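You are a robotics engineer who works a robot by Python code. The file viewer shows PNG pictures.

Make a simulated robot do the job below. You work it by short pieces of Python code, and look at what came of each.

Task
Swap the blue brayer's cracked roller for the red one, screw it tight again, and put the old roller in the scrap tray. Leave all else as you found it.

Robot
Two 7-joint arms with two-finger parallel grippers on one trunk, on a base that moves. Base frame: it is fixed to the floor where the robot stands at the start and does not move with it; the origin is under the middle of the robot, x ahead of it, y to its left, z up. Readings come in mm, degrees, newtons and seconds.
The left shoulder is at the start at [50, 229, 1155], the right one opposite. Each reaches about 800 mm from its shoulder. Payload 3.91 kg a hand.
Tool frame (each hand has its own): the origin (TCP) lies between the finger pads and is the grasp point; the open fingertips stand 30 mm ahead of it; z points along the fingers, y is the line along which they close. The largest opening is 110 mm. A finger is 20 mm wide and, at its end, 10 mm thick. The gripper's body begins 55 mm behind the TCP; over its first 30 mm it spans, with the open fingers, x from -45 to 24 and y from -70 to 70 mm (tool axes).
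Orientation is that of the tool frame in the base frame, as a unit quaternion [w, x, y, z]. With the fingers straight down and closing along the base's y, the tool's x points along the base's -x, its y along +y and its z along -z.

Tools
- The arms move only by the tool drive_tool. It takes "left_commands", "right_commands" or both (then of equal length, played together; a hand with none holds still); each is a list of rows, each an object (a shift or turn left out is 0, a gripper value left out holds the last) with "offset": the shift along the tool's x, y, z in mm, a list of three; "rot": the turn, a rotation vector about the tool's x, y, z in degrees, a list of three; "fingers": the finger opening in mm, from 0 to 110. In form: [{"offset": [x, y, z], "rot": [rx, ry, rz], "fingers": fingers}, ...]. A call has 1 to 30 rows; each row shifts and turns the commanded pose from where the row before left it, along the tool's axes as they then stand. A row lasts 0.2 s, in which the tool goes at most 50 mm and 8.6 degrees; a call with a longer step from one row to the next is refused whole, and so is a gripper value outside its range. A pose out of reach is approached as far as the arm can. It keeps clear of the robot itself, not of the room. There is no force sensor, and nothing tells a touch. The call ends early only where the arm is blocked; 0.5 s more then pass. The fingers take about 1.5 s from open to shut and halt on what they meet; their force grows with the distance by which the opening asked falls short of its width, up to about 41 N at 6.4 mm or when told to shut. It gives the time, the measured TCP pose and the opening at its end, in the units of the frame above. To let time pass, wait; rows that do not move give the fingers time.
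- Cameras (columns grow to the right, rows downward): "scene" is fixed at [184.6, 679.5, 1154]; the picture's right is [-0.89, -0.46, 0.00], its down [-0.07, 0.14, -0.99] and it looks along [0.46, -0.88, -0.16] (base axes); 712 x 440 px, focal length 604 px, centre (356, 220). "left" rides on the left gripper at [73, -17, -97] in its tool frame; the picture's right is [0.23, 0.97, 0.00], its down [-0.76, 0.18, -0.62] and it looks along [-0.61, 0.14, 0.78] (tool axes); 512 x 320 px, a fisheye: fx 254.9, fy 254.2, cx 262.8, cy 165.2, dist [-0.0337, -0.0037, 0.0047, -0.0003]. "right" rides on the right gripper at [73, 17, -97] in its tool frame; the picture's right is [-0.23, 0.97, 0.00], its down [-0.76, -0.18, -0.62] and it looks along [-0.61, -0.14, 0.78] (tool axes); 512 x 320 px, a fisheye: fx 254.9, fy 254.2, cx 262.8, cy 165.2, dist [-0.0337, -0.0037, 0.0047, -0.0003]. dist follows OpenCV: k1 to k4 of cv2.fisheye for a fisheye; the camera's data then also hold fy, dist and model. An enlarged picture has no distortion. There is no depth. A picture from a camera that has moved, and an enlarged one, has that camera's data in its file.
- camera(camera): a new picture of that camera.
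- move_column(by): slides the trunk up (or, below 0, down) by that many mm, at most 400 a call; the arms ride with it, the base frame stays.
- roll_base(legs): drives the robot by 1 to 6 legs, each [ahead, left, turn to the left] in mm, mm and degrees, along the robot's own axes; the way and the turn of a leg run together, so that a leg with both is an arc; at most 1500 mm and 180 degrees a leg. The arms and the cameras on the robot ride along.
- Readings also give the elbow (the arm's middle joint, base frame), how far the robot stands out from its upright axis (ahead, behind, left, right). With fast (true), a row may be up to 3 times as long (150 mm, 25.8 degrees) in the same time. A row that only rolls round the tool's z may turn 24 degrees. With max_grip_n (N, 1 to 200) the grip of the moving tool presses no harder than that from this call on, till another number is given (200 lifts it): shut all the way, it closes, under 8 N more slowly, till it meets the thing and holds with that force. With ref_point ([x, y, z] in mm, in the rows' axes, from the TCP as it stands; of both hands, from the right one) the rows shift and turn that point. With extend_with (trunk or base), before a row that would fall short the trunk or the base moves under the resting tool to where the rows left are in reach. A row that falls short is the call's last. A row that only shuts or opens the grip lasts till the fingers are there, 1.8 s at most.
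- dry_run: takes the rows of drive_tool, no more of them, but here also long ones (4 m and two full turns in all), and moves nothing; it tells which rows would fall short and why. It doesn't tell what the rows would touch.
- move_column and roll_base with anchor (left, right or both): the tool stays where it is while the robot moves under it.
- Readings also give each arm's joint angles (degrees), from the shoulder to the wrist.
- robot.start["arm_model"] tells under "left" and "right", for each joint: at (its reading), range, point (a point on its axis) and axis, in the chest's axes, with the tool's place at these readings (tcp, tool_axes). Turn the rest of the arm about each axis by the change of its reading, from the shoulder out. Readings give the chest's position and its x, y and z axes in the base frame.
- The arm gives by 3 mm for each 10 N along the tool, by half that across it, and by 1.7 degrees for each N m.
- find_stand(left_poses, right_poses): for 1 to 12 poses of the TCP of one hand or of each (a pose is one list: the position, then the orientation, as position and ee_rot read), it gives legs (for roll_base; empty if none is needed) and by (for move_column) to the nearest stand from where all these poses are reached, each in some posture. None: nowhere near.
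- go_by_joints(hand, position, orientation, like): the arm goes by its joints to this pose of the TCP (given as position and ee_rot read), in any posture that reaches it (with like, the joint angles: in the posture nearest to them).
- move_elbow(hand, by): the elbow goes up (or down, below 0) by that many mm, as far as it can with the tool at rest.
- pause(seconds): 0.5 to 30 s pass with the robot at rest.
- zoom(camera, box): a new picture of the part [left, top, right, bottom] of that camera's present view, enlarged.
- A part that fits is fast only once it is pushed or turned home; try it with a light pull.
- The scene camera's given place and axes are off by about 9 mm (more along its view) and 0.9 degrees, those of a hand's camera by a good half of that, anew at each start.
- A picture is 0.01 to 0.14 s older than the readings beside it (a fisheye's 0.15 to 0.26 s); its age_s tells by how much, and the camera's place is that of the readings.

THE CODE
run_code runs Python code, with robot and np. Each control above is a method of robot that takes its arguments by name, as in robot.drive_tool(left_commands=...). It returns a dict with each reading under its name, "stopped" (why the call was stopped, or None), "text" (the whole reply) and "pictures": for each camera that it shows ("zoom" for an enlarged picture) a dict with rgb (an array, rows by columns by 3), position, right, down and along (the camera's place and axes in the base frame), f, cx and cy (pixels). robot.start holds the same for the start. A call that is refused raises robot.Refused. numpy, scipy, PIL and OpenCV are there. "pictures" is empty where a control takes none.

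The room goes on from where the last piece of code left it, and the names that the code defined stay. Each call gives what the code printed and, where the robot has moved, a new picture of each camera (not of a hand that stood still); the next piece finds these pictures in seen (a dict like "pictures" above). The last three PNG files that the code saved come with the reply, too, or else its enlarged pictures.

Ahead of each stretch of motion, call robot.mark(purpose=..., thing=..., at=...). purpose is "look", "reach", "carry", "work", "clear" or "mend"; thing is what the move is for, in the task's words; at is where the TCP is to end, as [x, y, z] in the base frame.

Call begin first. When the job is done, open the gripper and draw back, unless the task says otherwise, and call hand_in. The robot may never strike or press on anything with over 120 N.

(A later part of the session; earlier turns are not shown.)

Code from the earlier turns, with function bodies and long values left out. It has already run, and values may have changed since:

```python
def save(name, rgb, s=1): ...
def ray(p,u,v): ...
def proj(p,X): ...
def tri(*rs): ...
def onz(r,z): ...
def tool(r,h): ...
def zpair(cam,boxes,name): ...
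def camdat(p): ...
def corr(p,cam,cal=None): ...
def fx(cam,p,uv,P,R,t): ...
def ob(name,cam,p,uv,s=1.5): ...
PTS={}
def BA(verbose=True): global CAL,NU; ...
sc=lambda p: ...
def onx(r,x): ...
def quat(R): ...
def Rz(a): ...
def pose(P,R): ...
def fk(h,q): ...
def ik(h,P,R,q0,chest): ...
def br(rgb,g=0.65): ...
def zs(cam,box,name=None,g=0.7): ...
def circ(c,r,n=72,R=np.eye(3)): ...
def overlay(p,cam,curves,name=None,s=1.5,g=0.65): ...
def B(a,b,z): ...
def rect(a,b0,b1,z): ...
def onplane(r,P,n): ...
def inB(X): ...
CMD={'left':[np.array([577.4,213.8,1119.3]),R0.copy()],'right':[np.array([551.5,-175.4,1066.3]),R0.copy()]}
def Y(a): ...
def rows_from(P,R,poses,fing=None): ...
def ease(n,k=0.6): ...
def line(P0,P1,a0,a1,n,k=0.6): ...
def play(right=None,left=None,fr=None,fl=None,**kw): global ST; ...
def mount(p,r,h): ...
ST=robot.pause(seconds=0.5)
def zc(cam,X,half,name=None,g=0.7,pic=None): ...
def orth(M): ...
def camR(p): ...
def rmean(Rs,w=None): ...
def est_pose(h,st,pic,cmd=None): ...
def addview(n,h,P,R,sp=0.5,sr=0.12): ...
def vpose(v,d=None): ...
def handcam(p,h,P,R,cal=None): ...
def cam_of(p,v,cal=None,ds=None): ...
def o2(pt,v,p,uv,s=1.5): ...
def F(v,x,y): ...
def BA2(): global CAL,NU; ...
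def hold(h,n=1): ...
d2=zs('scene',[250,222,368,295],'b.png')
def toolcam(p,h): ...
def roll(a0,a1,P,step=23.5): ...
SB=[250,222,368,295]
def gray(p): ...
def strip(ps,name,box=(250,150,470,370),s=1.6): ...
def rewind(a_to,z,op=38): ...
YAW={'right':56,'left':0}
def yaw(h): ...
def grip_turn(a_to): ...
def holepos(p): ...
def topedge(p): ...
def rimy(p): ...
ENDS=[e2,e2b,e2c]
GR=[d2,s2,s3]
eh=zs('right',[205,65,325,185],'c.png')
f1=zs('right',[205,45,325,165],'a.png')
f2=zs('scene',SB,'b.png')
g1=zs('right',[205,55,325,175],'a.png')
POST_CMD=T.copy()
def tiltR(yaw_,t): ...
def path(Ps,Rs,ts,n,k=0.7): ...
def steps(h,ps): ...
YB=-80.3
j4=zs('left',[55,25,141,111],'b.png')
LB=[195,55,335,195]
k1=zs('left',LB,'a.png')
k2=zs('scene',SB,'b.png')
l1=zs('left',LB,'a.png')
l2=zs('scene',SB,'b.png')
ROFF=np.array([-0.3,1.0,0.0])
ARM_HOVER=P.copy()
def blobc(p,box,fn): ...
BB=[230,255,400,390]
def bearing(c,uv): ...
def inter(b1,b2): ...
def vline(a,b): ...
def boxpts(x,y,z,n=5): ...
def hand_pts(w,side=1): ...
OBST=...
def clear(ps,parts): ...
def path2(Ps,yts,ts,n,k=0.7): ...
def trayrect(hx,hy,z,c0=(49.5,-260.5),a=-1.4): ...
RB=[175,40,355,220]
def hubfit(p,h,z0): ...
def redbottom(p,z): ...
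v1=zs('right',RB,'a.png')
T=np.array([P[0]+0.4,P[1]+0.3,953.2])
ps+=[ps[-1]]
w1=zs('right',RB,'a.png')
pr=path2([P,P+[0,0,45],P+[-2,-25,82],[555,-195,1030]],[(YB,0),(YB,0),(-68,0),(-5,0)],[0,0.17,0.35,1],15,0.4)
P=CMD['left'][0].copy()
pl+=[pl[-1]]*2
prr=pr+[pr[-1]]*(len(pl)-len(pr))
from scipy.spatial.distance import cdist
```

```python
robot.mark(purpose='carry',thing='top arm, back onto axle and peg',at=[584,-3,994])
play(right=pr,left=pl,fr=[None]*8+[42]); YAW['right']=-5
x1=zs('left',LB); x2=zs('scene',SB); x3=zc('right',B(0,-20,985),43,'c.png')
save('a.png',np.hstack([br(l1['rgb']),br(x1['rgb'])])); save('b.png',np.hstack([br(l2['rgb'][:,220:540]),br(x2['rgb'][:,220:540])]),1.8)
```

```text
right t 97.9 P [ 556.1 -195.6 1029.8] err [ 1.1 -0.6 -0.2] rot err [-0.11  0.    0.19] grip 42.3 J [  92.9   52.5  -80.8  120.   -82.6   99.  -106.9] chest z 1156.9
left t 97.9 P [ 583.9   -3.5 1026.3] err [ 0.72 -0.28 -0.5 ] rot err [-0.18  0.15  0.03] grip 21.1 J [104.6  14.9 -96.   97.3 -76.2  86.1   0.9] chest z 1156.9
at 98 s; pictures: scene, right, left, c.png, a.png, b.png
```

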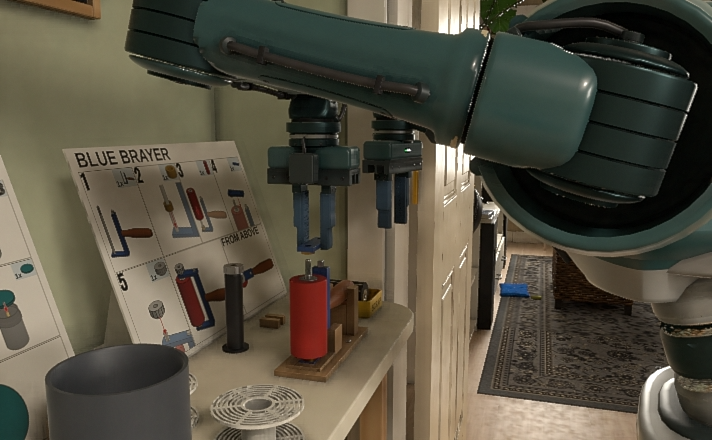

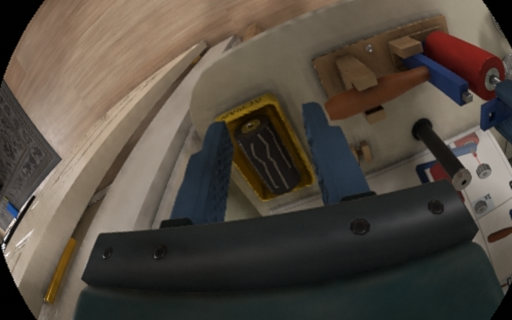

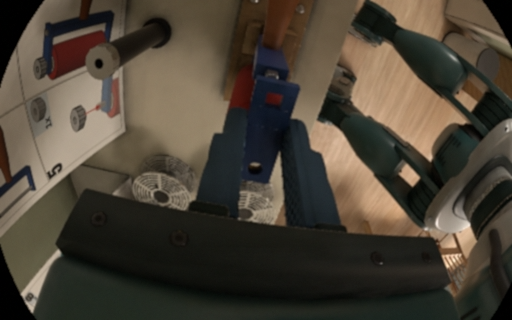

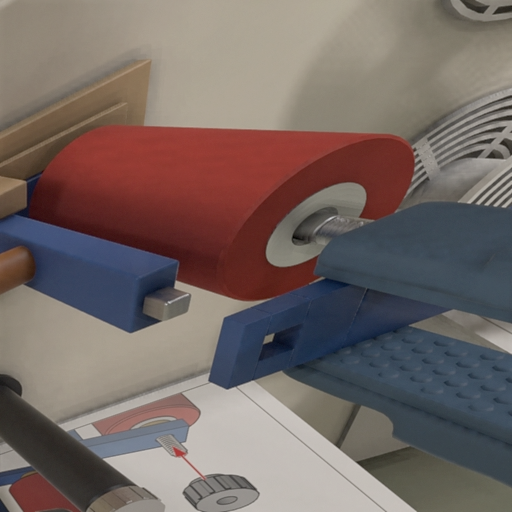

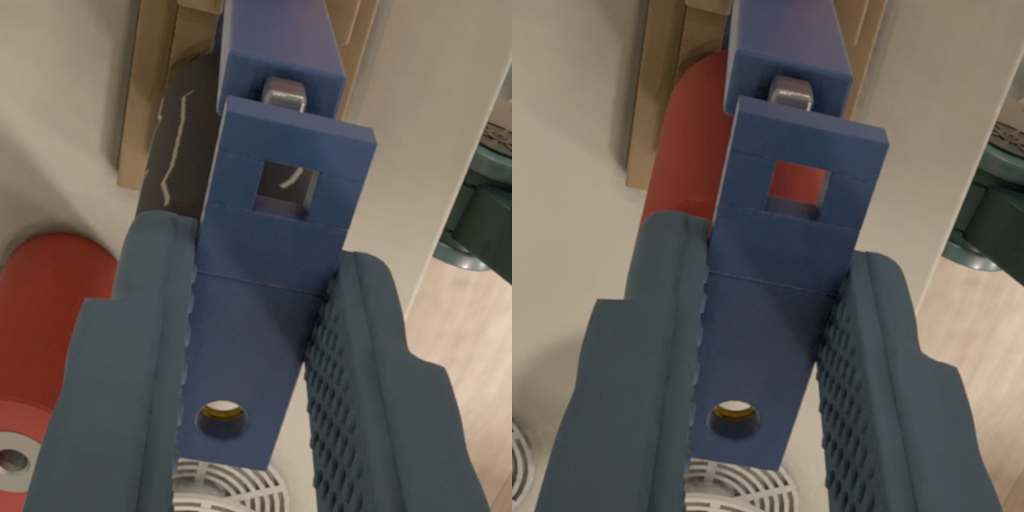

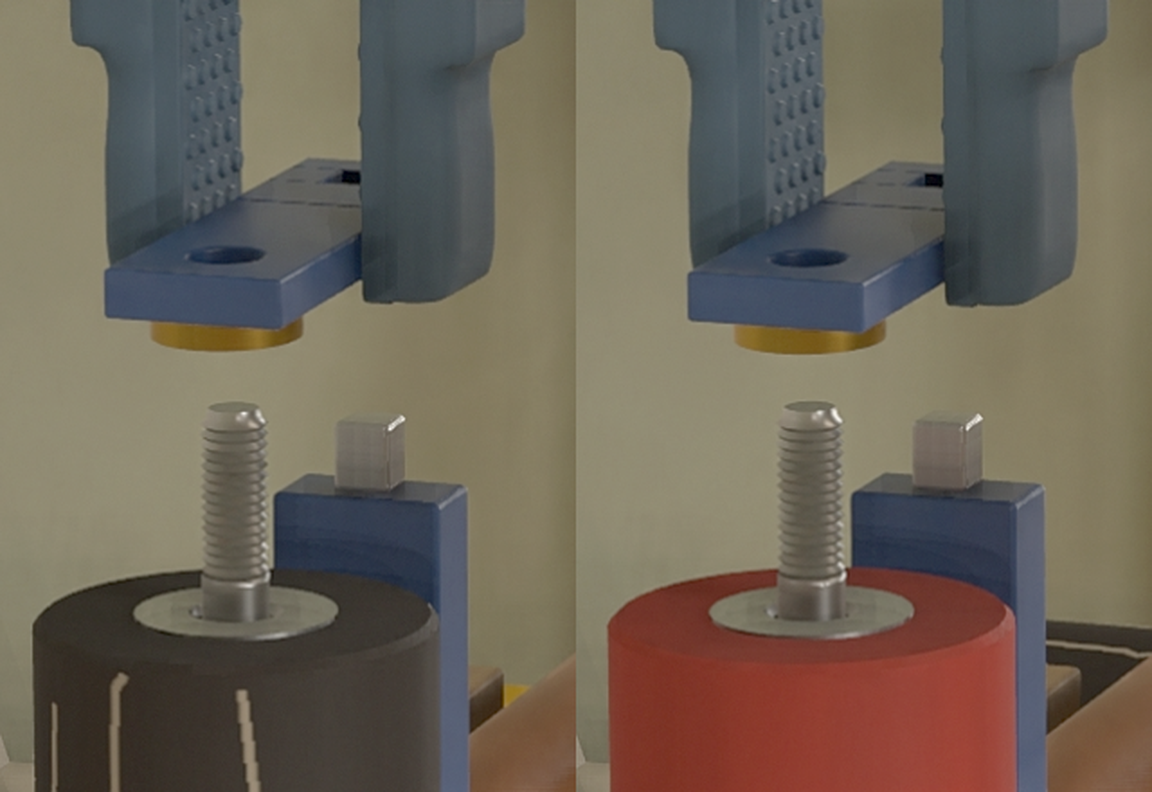

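```python
tk=toolcam(k1,'left'); tx=toolcam(x1,'left')
zp=993.8-975.4
hole=np.array([onz(ray(tx,*uv),zp+3.6) for uv in [(263,160),(319,170),(307,220),(253,210)]]); print(hole,hole.mean(0))
print('round hole',onz(ray(tx,222.5,420),zp+3.6),'peg at grasp',onz(ray(tk,281,197),zp),'stud at grasp',onz(ray(tk,220,473),zp-11))
hc=hole.mean(0)
def sq(c,a,b,z): return np.array([[c[0]+i*a,c[1]+j*b,z] for i,j in [(-1,-1),(1,-1),(1,1),(-1,1),(-1,-1)]])
pk=onz(ray(tk,281,197),zp)
A=overlay(dict(tk,rgb=k1['rgb']),None,[sq(hc,4,4,zp+0.4),sq(hc,4,4,zp+3.6)],None,3)[300:900,600:1150]
Bm=overlay(dict(tx,rgb=x1['rgb']),None,[sq(hc,4,4,zp+0.4+32.6),sq(hc,4,4,zp+9.6+32.6),sq(hc,8,11,zp+9.6+32.6)],None,3)[0:600,600:1150]
save('a.png',np.hstack([A,Bm]))
```

```text
[[25.1  -4.34 22.  ]
 [25.47  3.97 22.  ]
 [17.41  4.4  22.  ]
 [17.16 -3.96 22.  ]] [21.29  0.02 22.  ]
round hole [-24.18   0.08  22.  ] peg at grasp [21.74 -0.9  18.4 ] stud at grasp [-23.57  -0.1    7.4 ]
at 98 s; pictures: a.png
```

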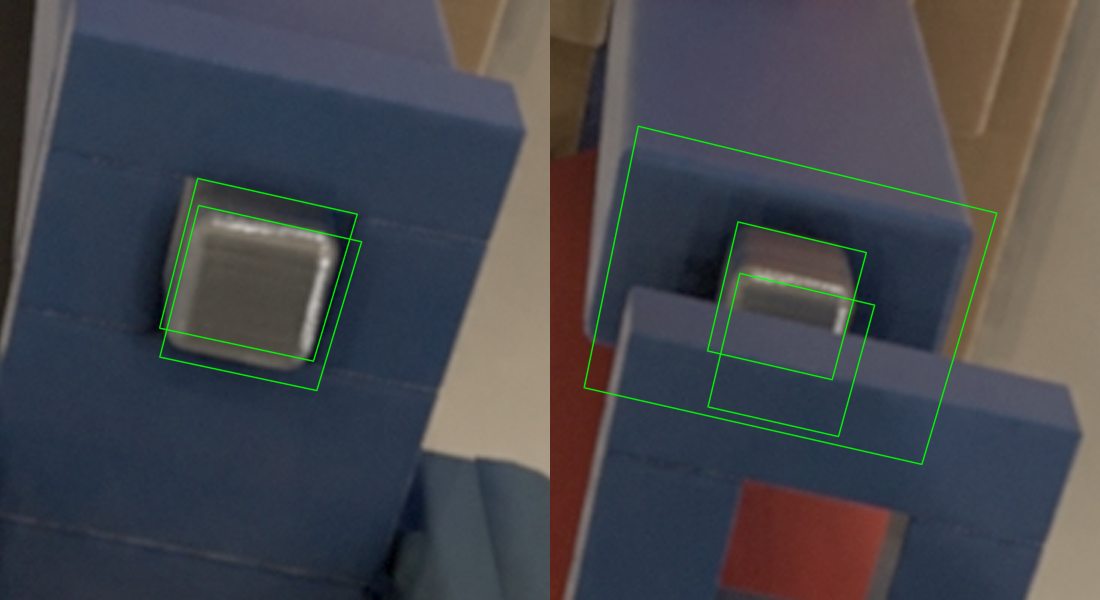

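```python
P=CMD['left'][0].copy()
ps=[(P+[0.2,0,-dz],Y(99.7)) for dz in (3,6.5,10,14,18,21,21,21)]
play(left=ps)
y1=zs('left',LB); y2=zs('scene',SB,'b.png'); y3=zc('right',B(0,-20,985),43,'c.png')
ty=toolcam(y1,'left')
overlay(dict(ty,rgb=y1['rgb']),None,[sq(hc,3.5,3.5,zp+0.4+11.8),circ((-24.2,0.08,zp-11+11.8),3)],'a.png',2);
```

```text
left t 99.6 P [ 584.3   -3.7 1004.3] err [ 0.92 -0.48 -1.5 ] rot err [-0.18  0.15  0.03] grip 21.1 J [104.   14.8 -98.5  97.8 -77.1  83.4   1. ] chest z 1154.3
at 100 s; pictures: scene, left, b.png, c.png, a.png
```

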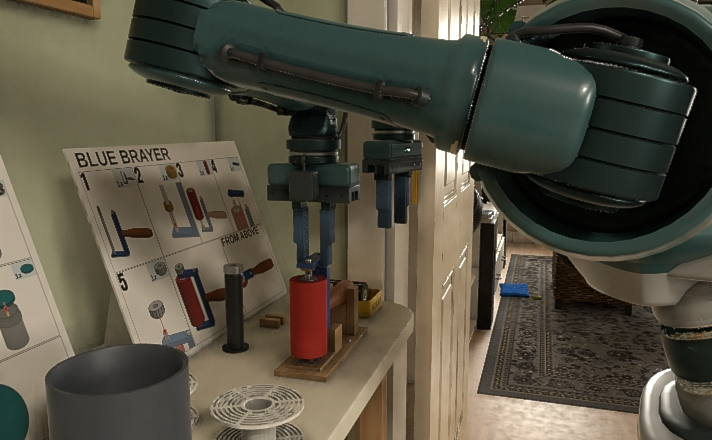

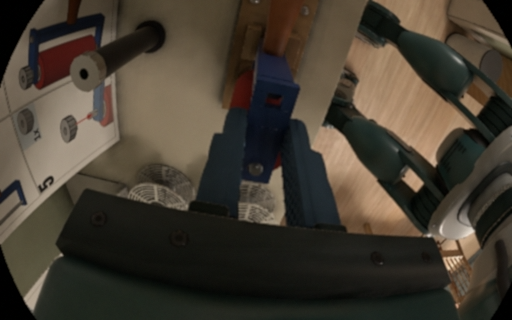

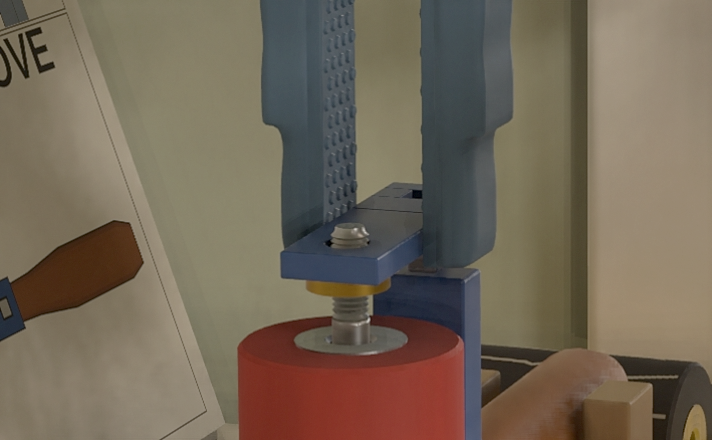

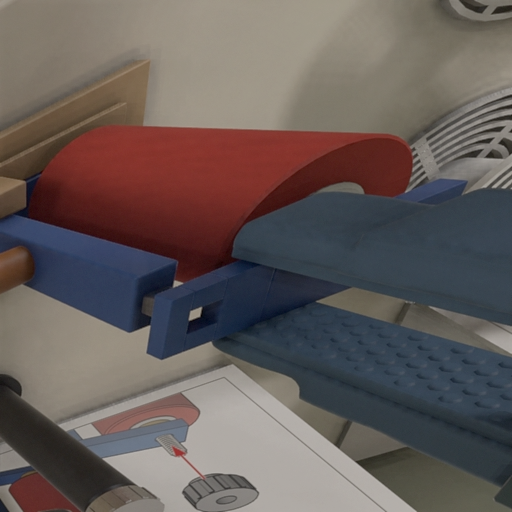

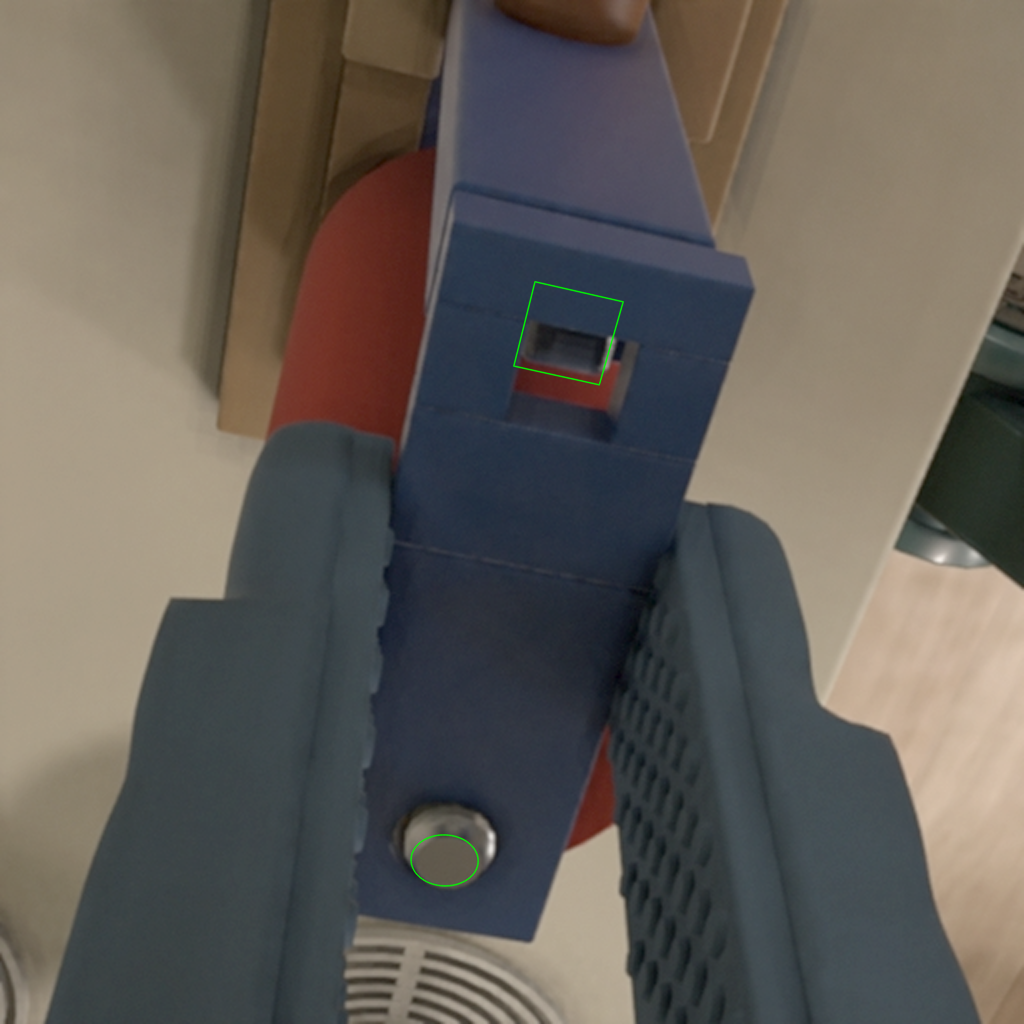

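```python
P=CMD['left'][0].copy(); T=np.array([P[0]-0.1,P[1]-0.3,993.2])
ps=[(np.array([T[0],T[1],z]),Y(99.7)) for z in (1003.5,1001,998,995,993.2,993.2,993.2)]
play(left=ps)
z1=zs('left',LB); z2=zs('scene',SB)
save('a.png',np.hstack([br(k1['rgb']),br(z1['rgb'])])); save('b.png',np.hstack([br(k2['rgb'][:,220:540]),br(z2['rgb'][:,220:540])]),1.8)
```

```text
left t 101.1 P [584.6  -4.5 993.6] err [ 1.32 -0.98  0.4 ] rot err [-0.18  0.15  0.03] grip 21.1 J [102.9  14.6 -99.3  98.1 -78.3  82.4   1.3] chest z 1154.4
at 101 s; pictures: scene, left, a.png, b.png
```

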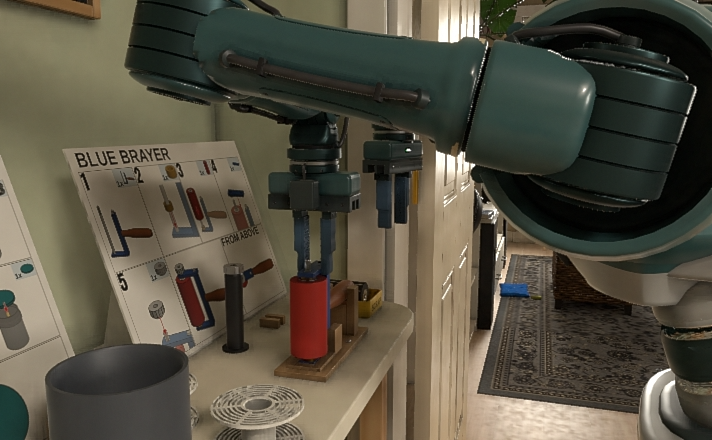

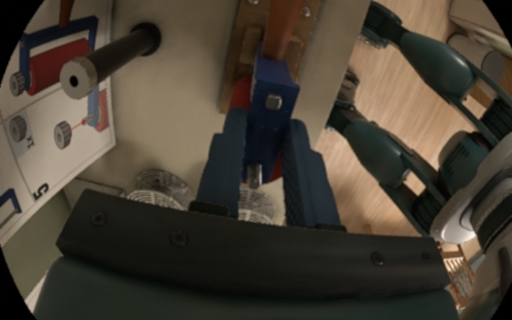

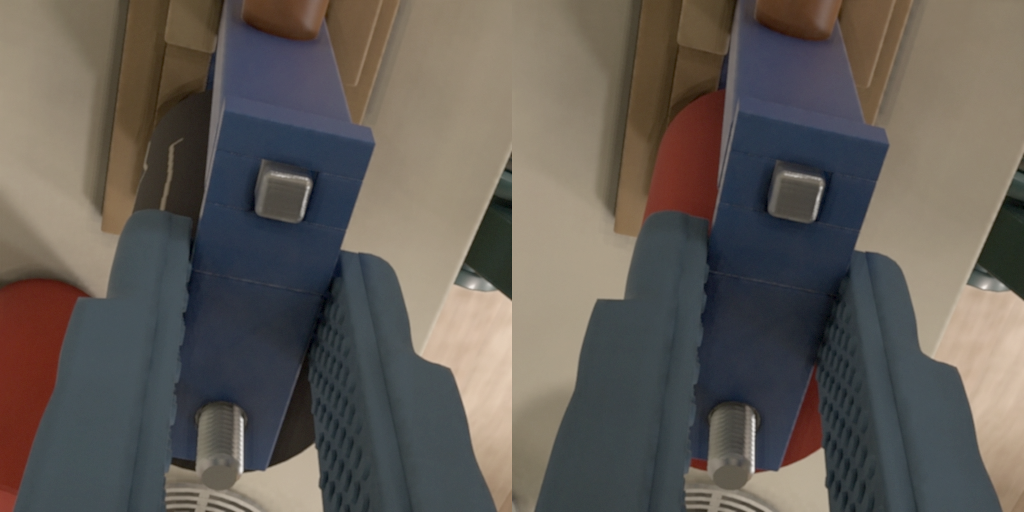

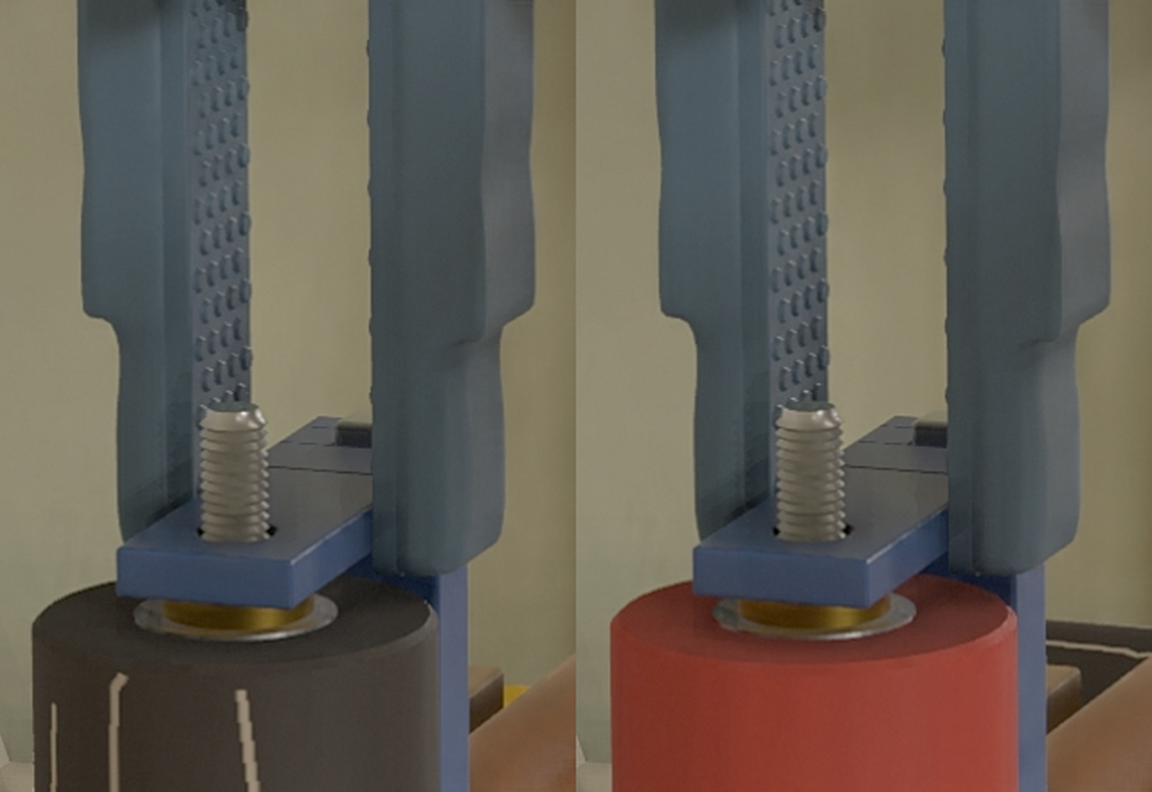

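```python
robot.mark(purpose='clear',thing='top arm, seated',at=[565,290,1095])
play(left=hold('left'),fl=40)
P=CMD['left'][0].copy()
pl=path([P,P+[0,0,30],P+[-3,50,62],[565,290,1095]],[Y(99.7)]*4,[0,0.17,0.38,1],12,0.6)
P=CMD['right'][0].copy(); PH=np.array([POST_CMD[0],POST_CMD[1]+0.3,1008.])
pr=hold('right',4)+path2([P,[660,-80,1028],PH],[(-5,0),(12,0),(22,0)],[0,0.6,1],10,0.8); pr+=[pr[-1]]*2
pll=pl+[pl[-1]]*(len(pr)-len(pl))
print(steps('right',pr),steps('left',pl),clear(pr,hand_pts(42)))
print([round(cdist(a[0]+np.vstack(list(hand_pts(42).values()))@a[1].T,b[0]+np.vstack(list(hand_pts(40,-1).values()))@b[1].T).min()) for a,b in zip(pr,pll)])
d=robot.dry_run(right_commands=rows_from(*CMD['right'],pr),left_commands=rows_from(*CMD['left'],pll))['text']; print(d)
if d.startswith('every row'):
    robot.mark(purpose='reach',thing='knurled nut on its post',at=[712,4,981])
    play(right=pr,left=pl); YAW['right']=22; STA=ST; CMDA=[c.copy() for c in CMD['right']]
    A1=zs('right',[205,55,325,175],'a.png'); A2=zs('scene',[175,225,293,298],'b.png'); A3=zs('scene',SB,'c.png')
```

```text
left t 101.9 P [584.4  -3.5 991.3] err [ 1.12  0.02 -1.9 ] rot err [-0.01  0.16  0.03] grip 40.1 J [102.8  14.6 -99.4  98.1 -78.4  82.3   1.4] chest z 1154.3
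(np.float64(35.32222867404928), np.float64(3.802687807541662)) (np.float64(40.17389467960668), np.float64(0.0)) {('fing', 'post'): (15.1, 13)}
[30, 30, 31, 51, 74, 91, 108, 126, 144, 158, 169, 175, 164, 159, 159, 159]
every row is in reach
right t 105.2 P [ 711.8    4.9 1006.3] err [-0.32  1.16 -1.7 ] rot err [-0.04  0.22 -0.1 ] grip 42.3 J [  92.6    4.8  -85.9   62.   -89.5   95.1 -144.6] chest z 1154.5
left t 105.2 P [ 565.1  291.4 1094.7] err [ 0.1  1.4 -0.3] rot err [-0.1   0.24 -0.13] grip 40.1 J [113.6  64.7 -93.4 112.9 -73.5 102.5 -30.7] chest z 1154.5
at 105 s; pictures: scene, right, left, a.png, b.png, c.png
```

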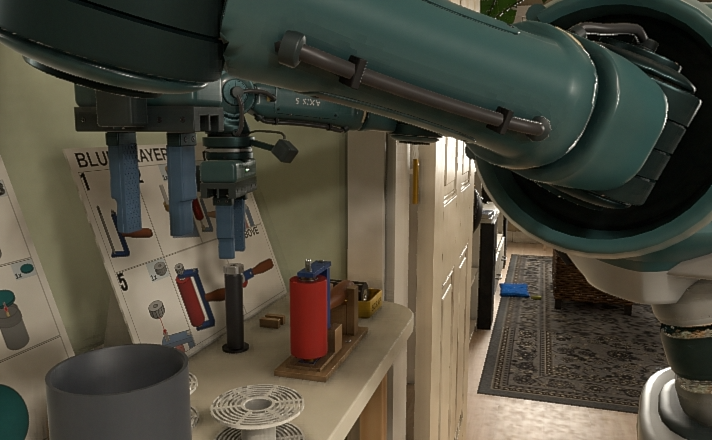

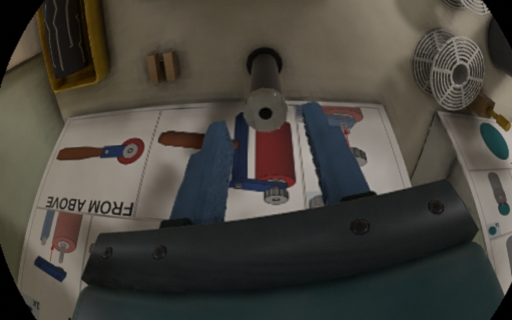

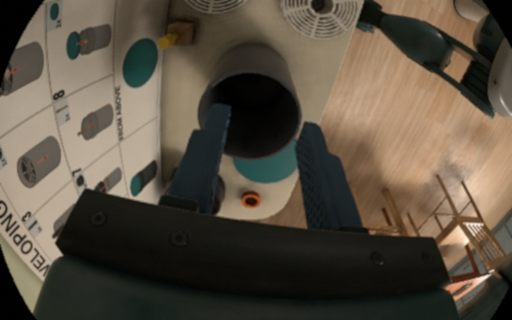

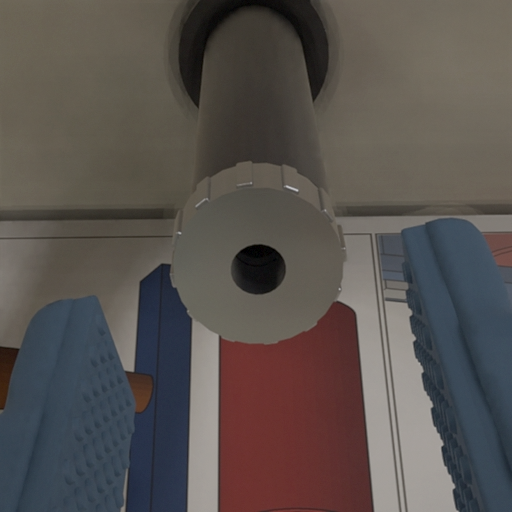

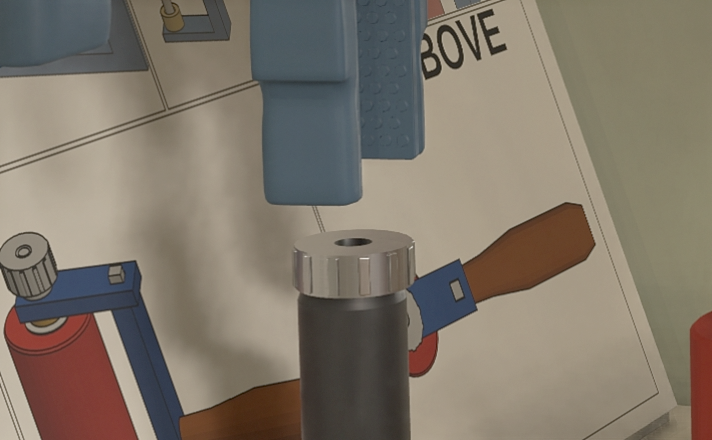

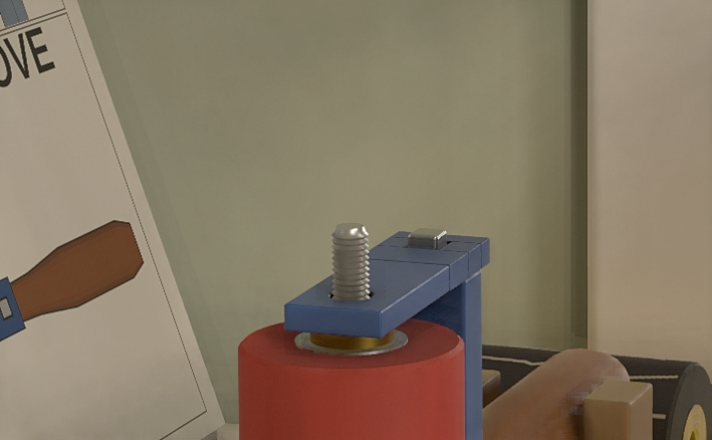

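```python
addview('R7','right',*est_pose('right',STA,A1,[CMDA[0]+ROFF,CMDA[1]]))
o2('nutpost','R7',A1,(258.5,269),1); o2('nutpost','scene',A2,(353,241.5),1); o2('nutpost','L2',j4,(311,301),2)
for uv,x,y in [((95,295),1,-21.15),((135,400),-1,-21.15),((401,228),1,21.15)]: o2(F('R7',x,y),'R7',A1,uv,1.5)
for uv,x,y in [((420,159),1,-21.15),((363,201),1,21.15)]: o2(F('R7',x,y),'scene',A2,uv,2)
BA2()
P,R=vpose('R7'); print('nut in tool',R.T@(PTS['nutpost']-P),PTS['nutpost']-P)
for z in (45,45.5,46): print(onz(ray(toolcam(A1,'right'),258.5,269),z))
```

```text
L0 [ 404.54  213.71 1118.34] [-0.16 -0.15 -0.01  0.03 -0.07 -0.  ]
R0 [ 378.18 -174.22 1065.88] [-0.24 -0.13  0.47  0.03  0.01 -0.08]
L1 [ 578.46  214.43 1119.28] [ 0.22  0.23 -0.45  0.05  0.01 -0.  ]
R1 [ 551.58 -174.17 1065.61] [-0.53  1.01 -0.21  0.   -0.    0.06]
R2 [ 581.84   20.6  1035.05] [-0.12  0.21  0.36  0.02 -0.06  0.03]
R3 [ 580.24   19.98 1034.93] [-0.06 -0.12 -0.16 -0.01  0.04  0.  ]
L2 [ 584.14   -3.84 1021.54] [ 0.43 -0.23 -0.2  -0.02  0.03 -0.06]
R4 [ 544.66 -188.22 1005.05] [ 0.13 -0.    0.01  0.   -0.02 -0.01]
R5 [584.01  -0.64 996.66] [ 0.07 -0.27  0.08  0.02 -0.    0.01]
R6 [613.93 111.11 983.71] [-0.11 -0.08  0.05  0.    0.    0.01]
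R7 [ 712.07    5.18 1007.05] [ 0.05  0.35 -0.09  0.01 -0.02 -0.02]
nut [580.02  19.82 986.68] sd [0.25 0.3  0.4 ]
nutpost [711.25   5.12 962.04] sd [0.38 0.39 0.49]
oldtop [580.25  20.18 961.6 ] sd [0.29 0.35 0.41]
pc [ 572.71 -142.03  847.14] sd [0.6  0.84 0.89]
peg [587.97 -25.26 975.41] sd [0.28 0.3  0.62]
post [711.68   5.19 951.92] sd [0.51 0.45 0.55]
red [614.01 110.61 939.72] sd [0.3  0.33 0.44]
reel1 [527.33 204.26 882.  ] sd [0.9  0.91 0.95]
screw [571.53 -72.51 849.09] sd [0.48 0.5  0.68]
stud [579.9   20.7  986.26] sd [0.28 0.34 0.4 ]
{'scene': array([ 5.78, -3.34, 13.37,  0.42,  0.64,  0.06]), 'left': array([-0.48, -1.02,  2.14, -0.49, -0.17,  0.02]), 'right': array([-2.93,  1.65,  0.88,  0.1 ,  0.32,  0.19])} [-0.26  0.99 -0.06] cost 32.943025151587236 sd right [0.34 0.42 0.43 0.14 0.12 0.08] sd left [0.35 0.46 0.42 0.16 0.12 0.09]
(('F', 'R7', -1, -21.15), 'R7', array([0.09, 3.38]), 1.5)
(('F', 'R7', 1, -21.15), 'scene', array([-4.2 , -0.09]), 2)
nut in tool [ 0.71  0.23 45.02] [ -0.82  -0.06 -45.01]
[ 0.83  0.2  45.  ]
[ 0.58  0.15 45.5 ]
[ 0.33  0.1  46.  ]
at 105 s; pictures: none, as the robot has not moved
```

```python
P=CMD['right'][0].copy(); T=P+[-0.6,-0.1,-26.2]
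ps=line(P,T,22,22,3,0.8); ps+=[ps[-1]]*2
play(right=ps,fr=[None,38,None,None,0])
NB=[205,55,325,175]
B1=zs('right',NB); B2=zs('scene',[175,225,293,298],'b.png')
save('a.png',np.hstack([br(g1['rgb']),br(B1['rgb'])]))
```

```text
right t 106.7 P [711.    3.7 981.2] err [-0.52  0.06 -0.6 ] rot err [-0.04  0.22 -0.1 ] grip 25.3 J [  90.3    5.3  -87.2   62.9  -90.9   92.8 -144.2] chest z 1154.5
at 107 s; pictures: scene, right, b.png, a.png
```

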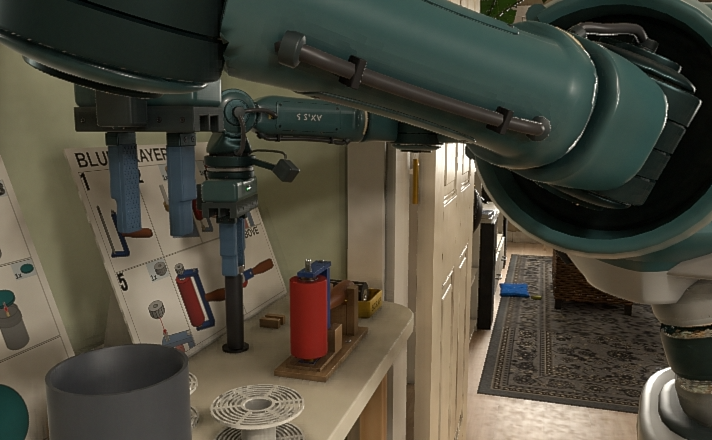

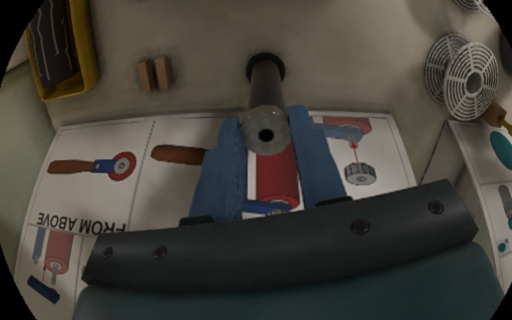

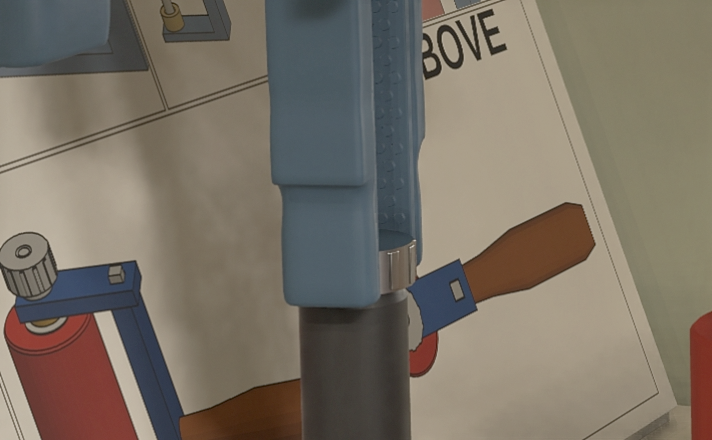

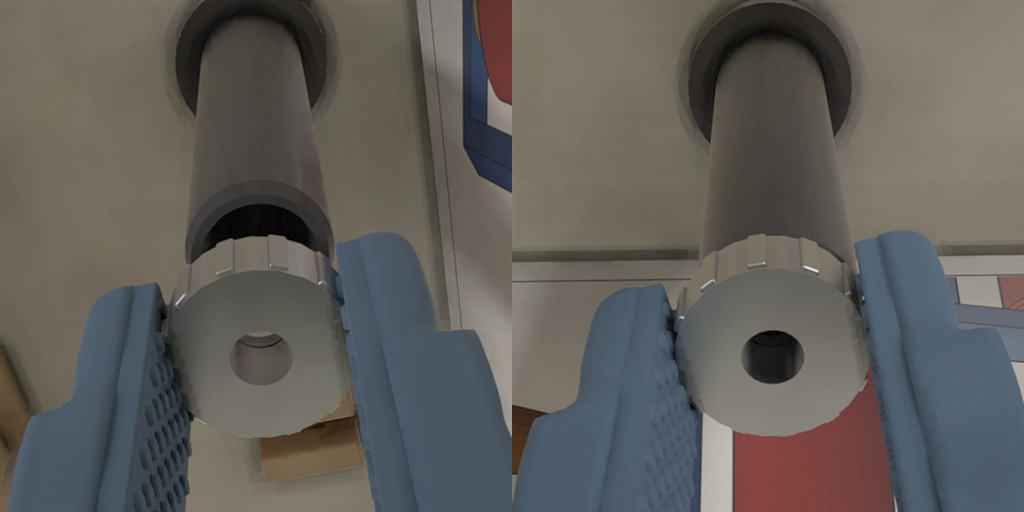

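```python
robot.mark(purpose='carry',thing='knurled nut, onto the stud',at=[580,20,1011])
P=CMD['right'][0].copy(); NH=np.array([580.2,19.5,1029.])
ps=path2([P,P+[0,0,16],P+[-35,4,46],NH+[25,-3,6],NH],[(22,0),(22,0),(32,0),(52,0),(58,0)],[0,0.16,0.42,0.8,1],11,0.7); ps+=[ps[-1]]*2
print(steps('right',ps))
play(right=ps); YAW['right']=58; STC=ST; CMDC=[c.copy() for c in CMD['right']]
C1=zs('right',[205,45,325,165]); C2=zs('scene',SB)
save('a.png',np.hstack([br(f1['rgb']),br(C1['rgb'])])); save('b.png',np.hstack([br(f2['rgb'][:,220:540]),br(C2['rgb'][:,220:540])]),1.8)
```

```text
(np.float64(24.604008819179686), np.float64(6.896430196278433))
right t 109.5 P [ 579.6   20.2 1027.5] err [-0.6  0.7 -1.5] rot err [-0.06  0.1  -0.  ] grip 25.2 J [  93.6   11.8  -82.7   95.6  -85.6   97.7 -153.7] chest z 1154.5
at 110 s; pictures: scene, right, a.png, b.png
```

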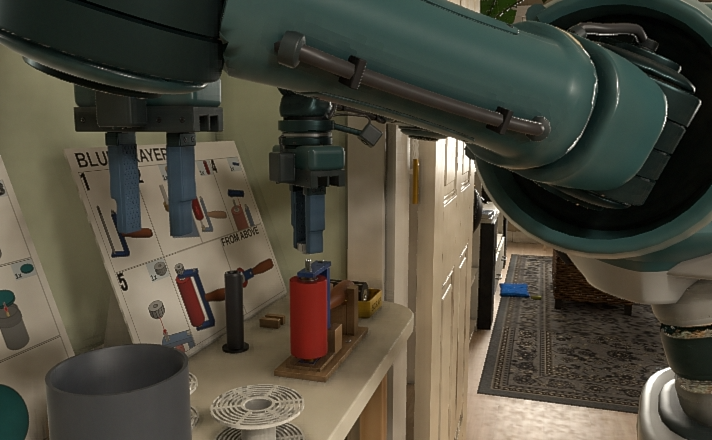

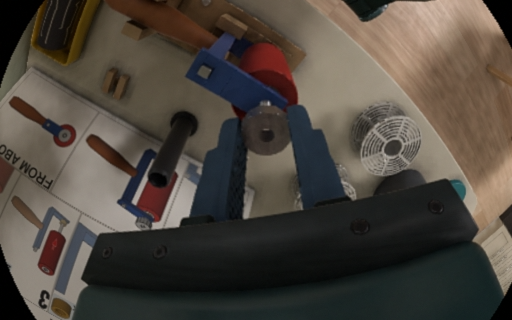

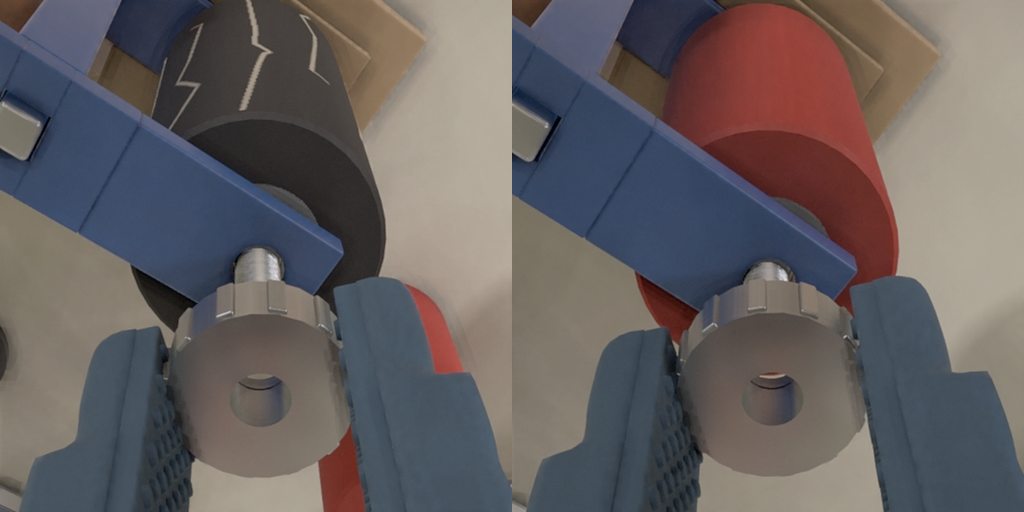

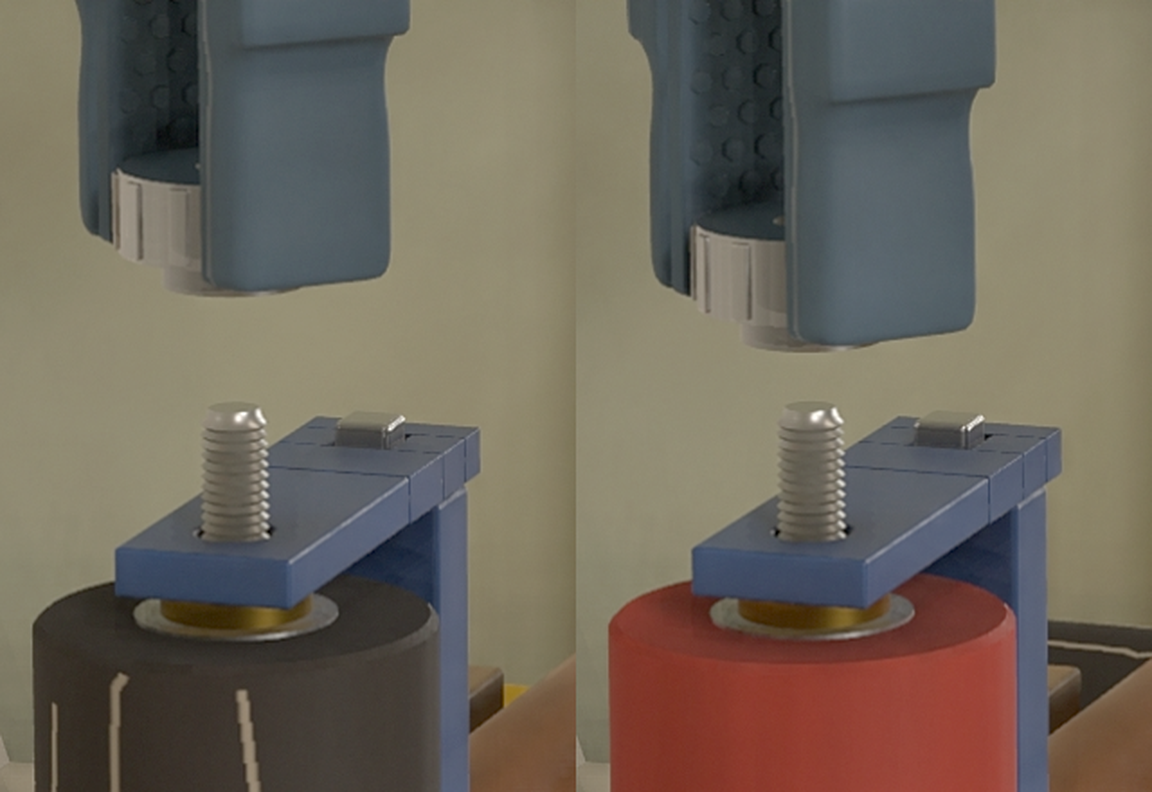

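```python
P=CMD['right'][0].copy()
ps=[(np.array([P[0],P[1],z]),Y(58)) for z in (1025,1021,1018,1015,1012,1010.2,1010.2)]
play(right=ps)
D2=zs('scene',SB); D1=zs('right',[205,65,325,185]); print(rimy(D2),[rimy(p) for p in ENDS])
strip([ENDS[-1],D2],'a.png',s=2.2); save('b.png',np.hstack([br(eh['rgb']),br(D1['rgb'])]))
```

```text
right t 111.0 P [ 579.8   19.6 1012.3] err [-0.4  0.1  2.1] rot err [-0.06  0.1  -0.  ] grip 25.2 J [  92.    12.2  -84.    96.3  -87.3   96.2 -153.6] chest z 1154.5
212.08825560855655 [231.97744578423843, 227.3854235617794, 222.65741364776613, 216.56763157591854, 212.92801852350144, 213.36380771852276]
at 111 s; pictures: scene, right, a.png, b.png
```

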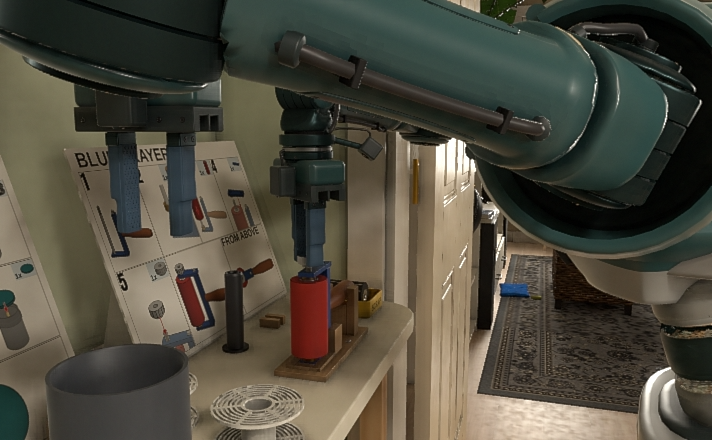

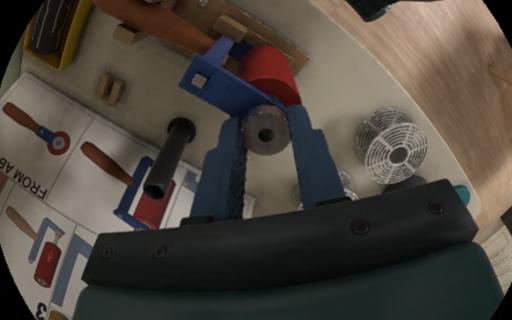

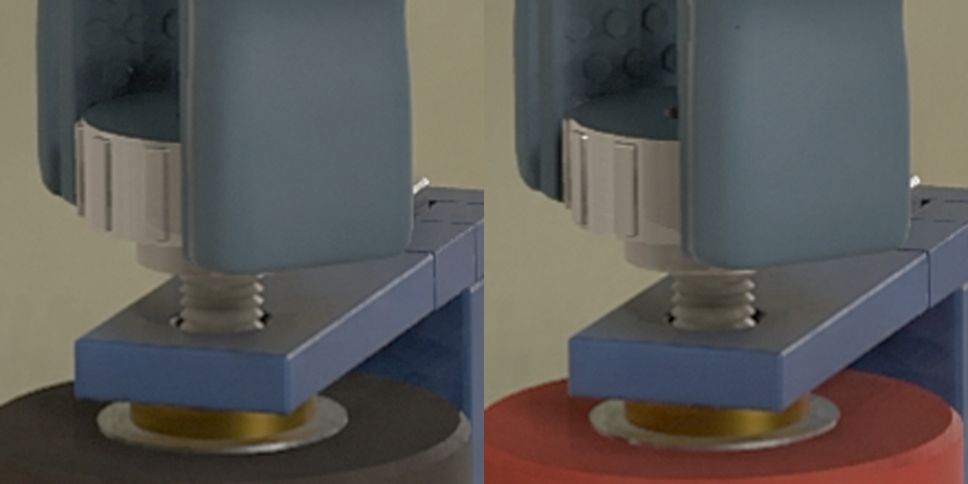

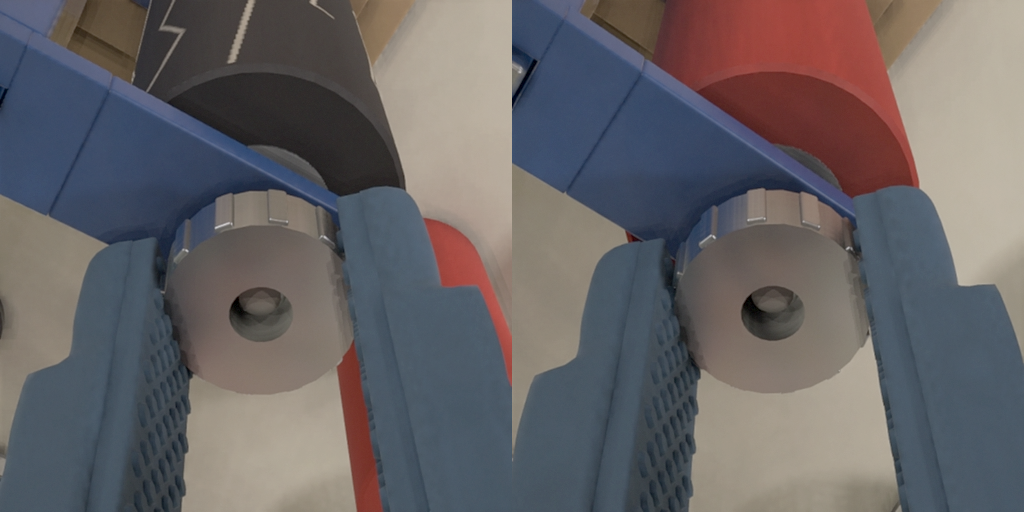

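```python
robot.mark(purpose='work',thing='knurled nut: screw tight',at=[580,20,1005])
P=CMD['right'][0].copy()
play(right=roll(58,-250,P)+[(P,Y(-250))]); YAW['right']=-250
E2=zs('scene',SB); E1=zs('right',[205,65,325,185]); print(holepos(E2),holepos(GR[-1]),holepos(d2))
strip([GR[-1],E2],'a.png',s=2.2); save('b.png',np.hstack([br(D1['rgb']),br(E1['rgb'])]))
```

```text
right t 114.4 P [ 581.1   19.3 1009.7] err [ 0.9 -0.2 -0.5] rot err [-0.13 -0.19  0.11] grip 25.1 J [ 99.2  12.3 -91.8  96.2 -81.2  89.3 153.5] chest z 1151.8
(np.float64(347.5), np.float64(205.5)) (np.float64(351.5), np.float64(202.0)) (np.float64(352.0), np.float64(225.0))
at 114 s; pictures: scene, right, a.png, b.png
```

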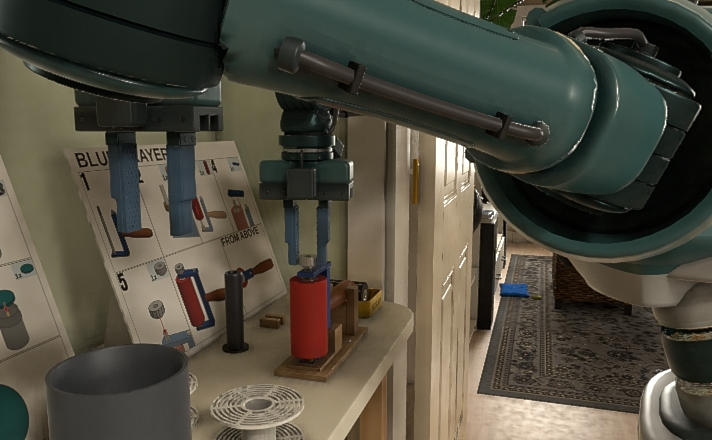

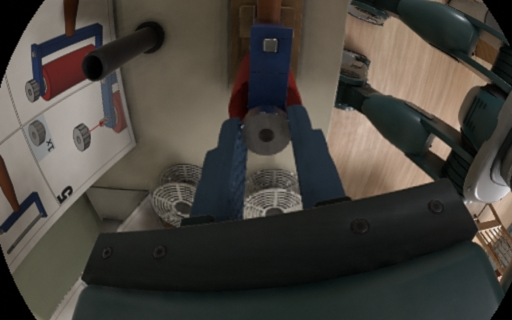

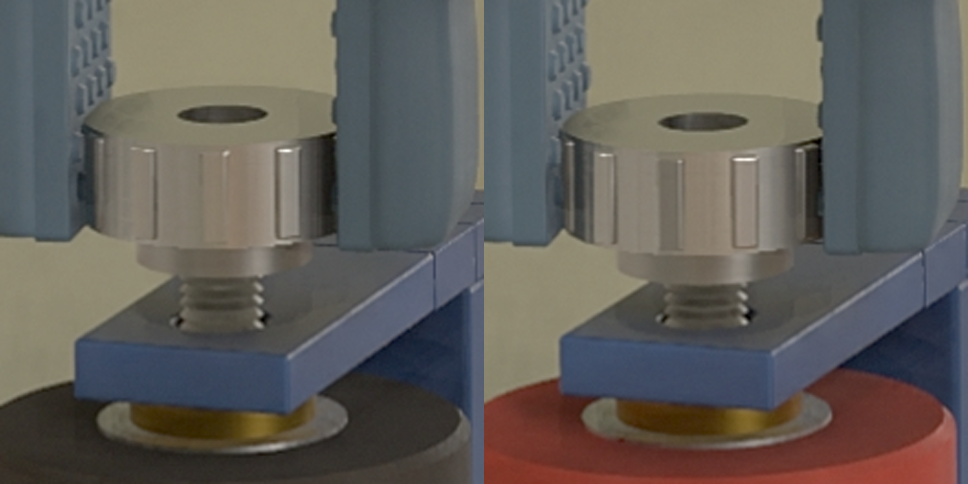

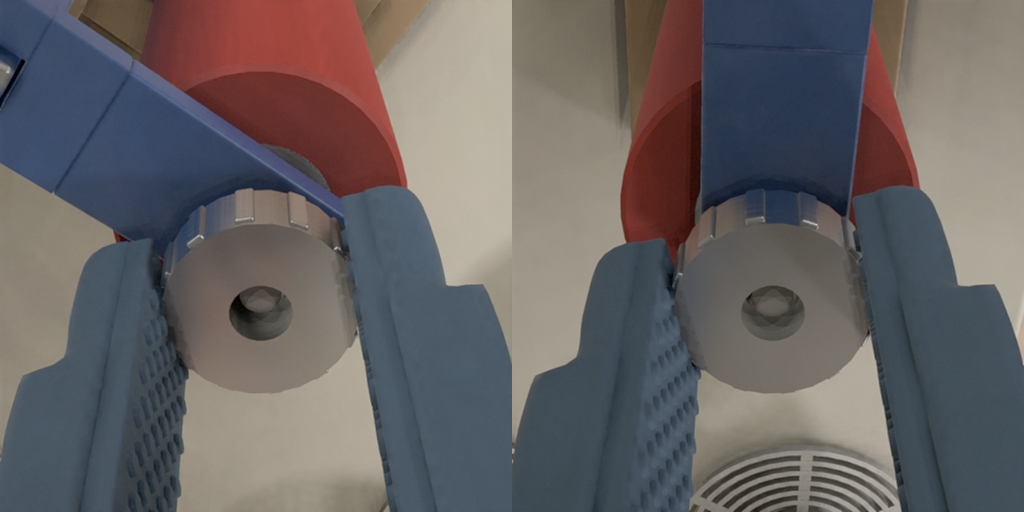

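```python
DN=[E2]; DH=[E1]
for k in range(3):
    rewind(58,1009.3-1.07*k)
    play(right=hold('right'),fr=0)
    P=CMD['right'][0].copy()
    play(right=roll(58,-250,P)); YAW['right']=-250
    e=zs('scene',SB); DN.append(e); DH.append(zs('right',[205,65,325,185])); hp=holepos(e); print('hole',hp)
    if hp is None or not 3.4<hp[1]-holepos(DN[-2])[1]<6.1: break
strip(DN,'a.png'); save('b.png',np.hstack([br(p['rgb']) for p in DH[-2:]]))
```

```text
right t 118.3 P [ 580.8   19.9 1009.6] err [0.6 0.4 0.3] rot err [-0.04 -0.16  0.15] grip 38.0 J [  91.9   12.1  -84.    96.3  -87.6   96.2 -153.7] chest z 1153.1
right t 118.8 P [ 580.7   19.8 1009.6] err [0.5 0.3 0.3] rot err [-0.04 -0.16  0.15] grip 24.1 J [  91.9   12.1  -84.    96.4  -87.6   96.2 -153.7] chest z 1153.1
right t 122.8 P [ 581.1   20.  1009.6] err [0.9 0.5 0.3] rot err [0.23 0.12 0.36] grip 24.2 J [ 98.2  12.5 -91.5  96.4 -81.9  89.2 153.4] chest z 1156.3
hole (np.float64(347.5), np.float64(208.0))
at 123 s; pictures: scene, a.png, b.png
```

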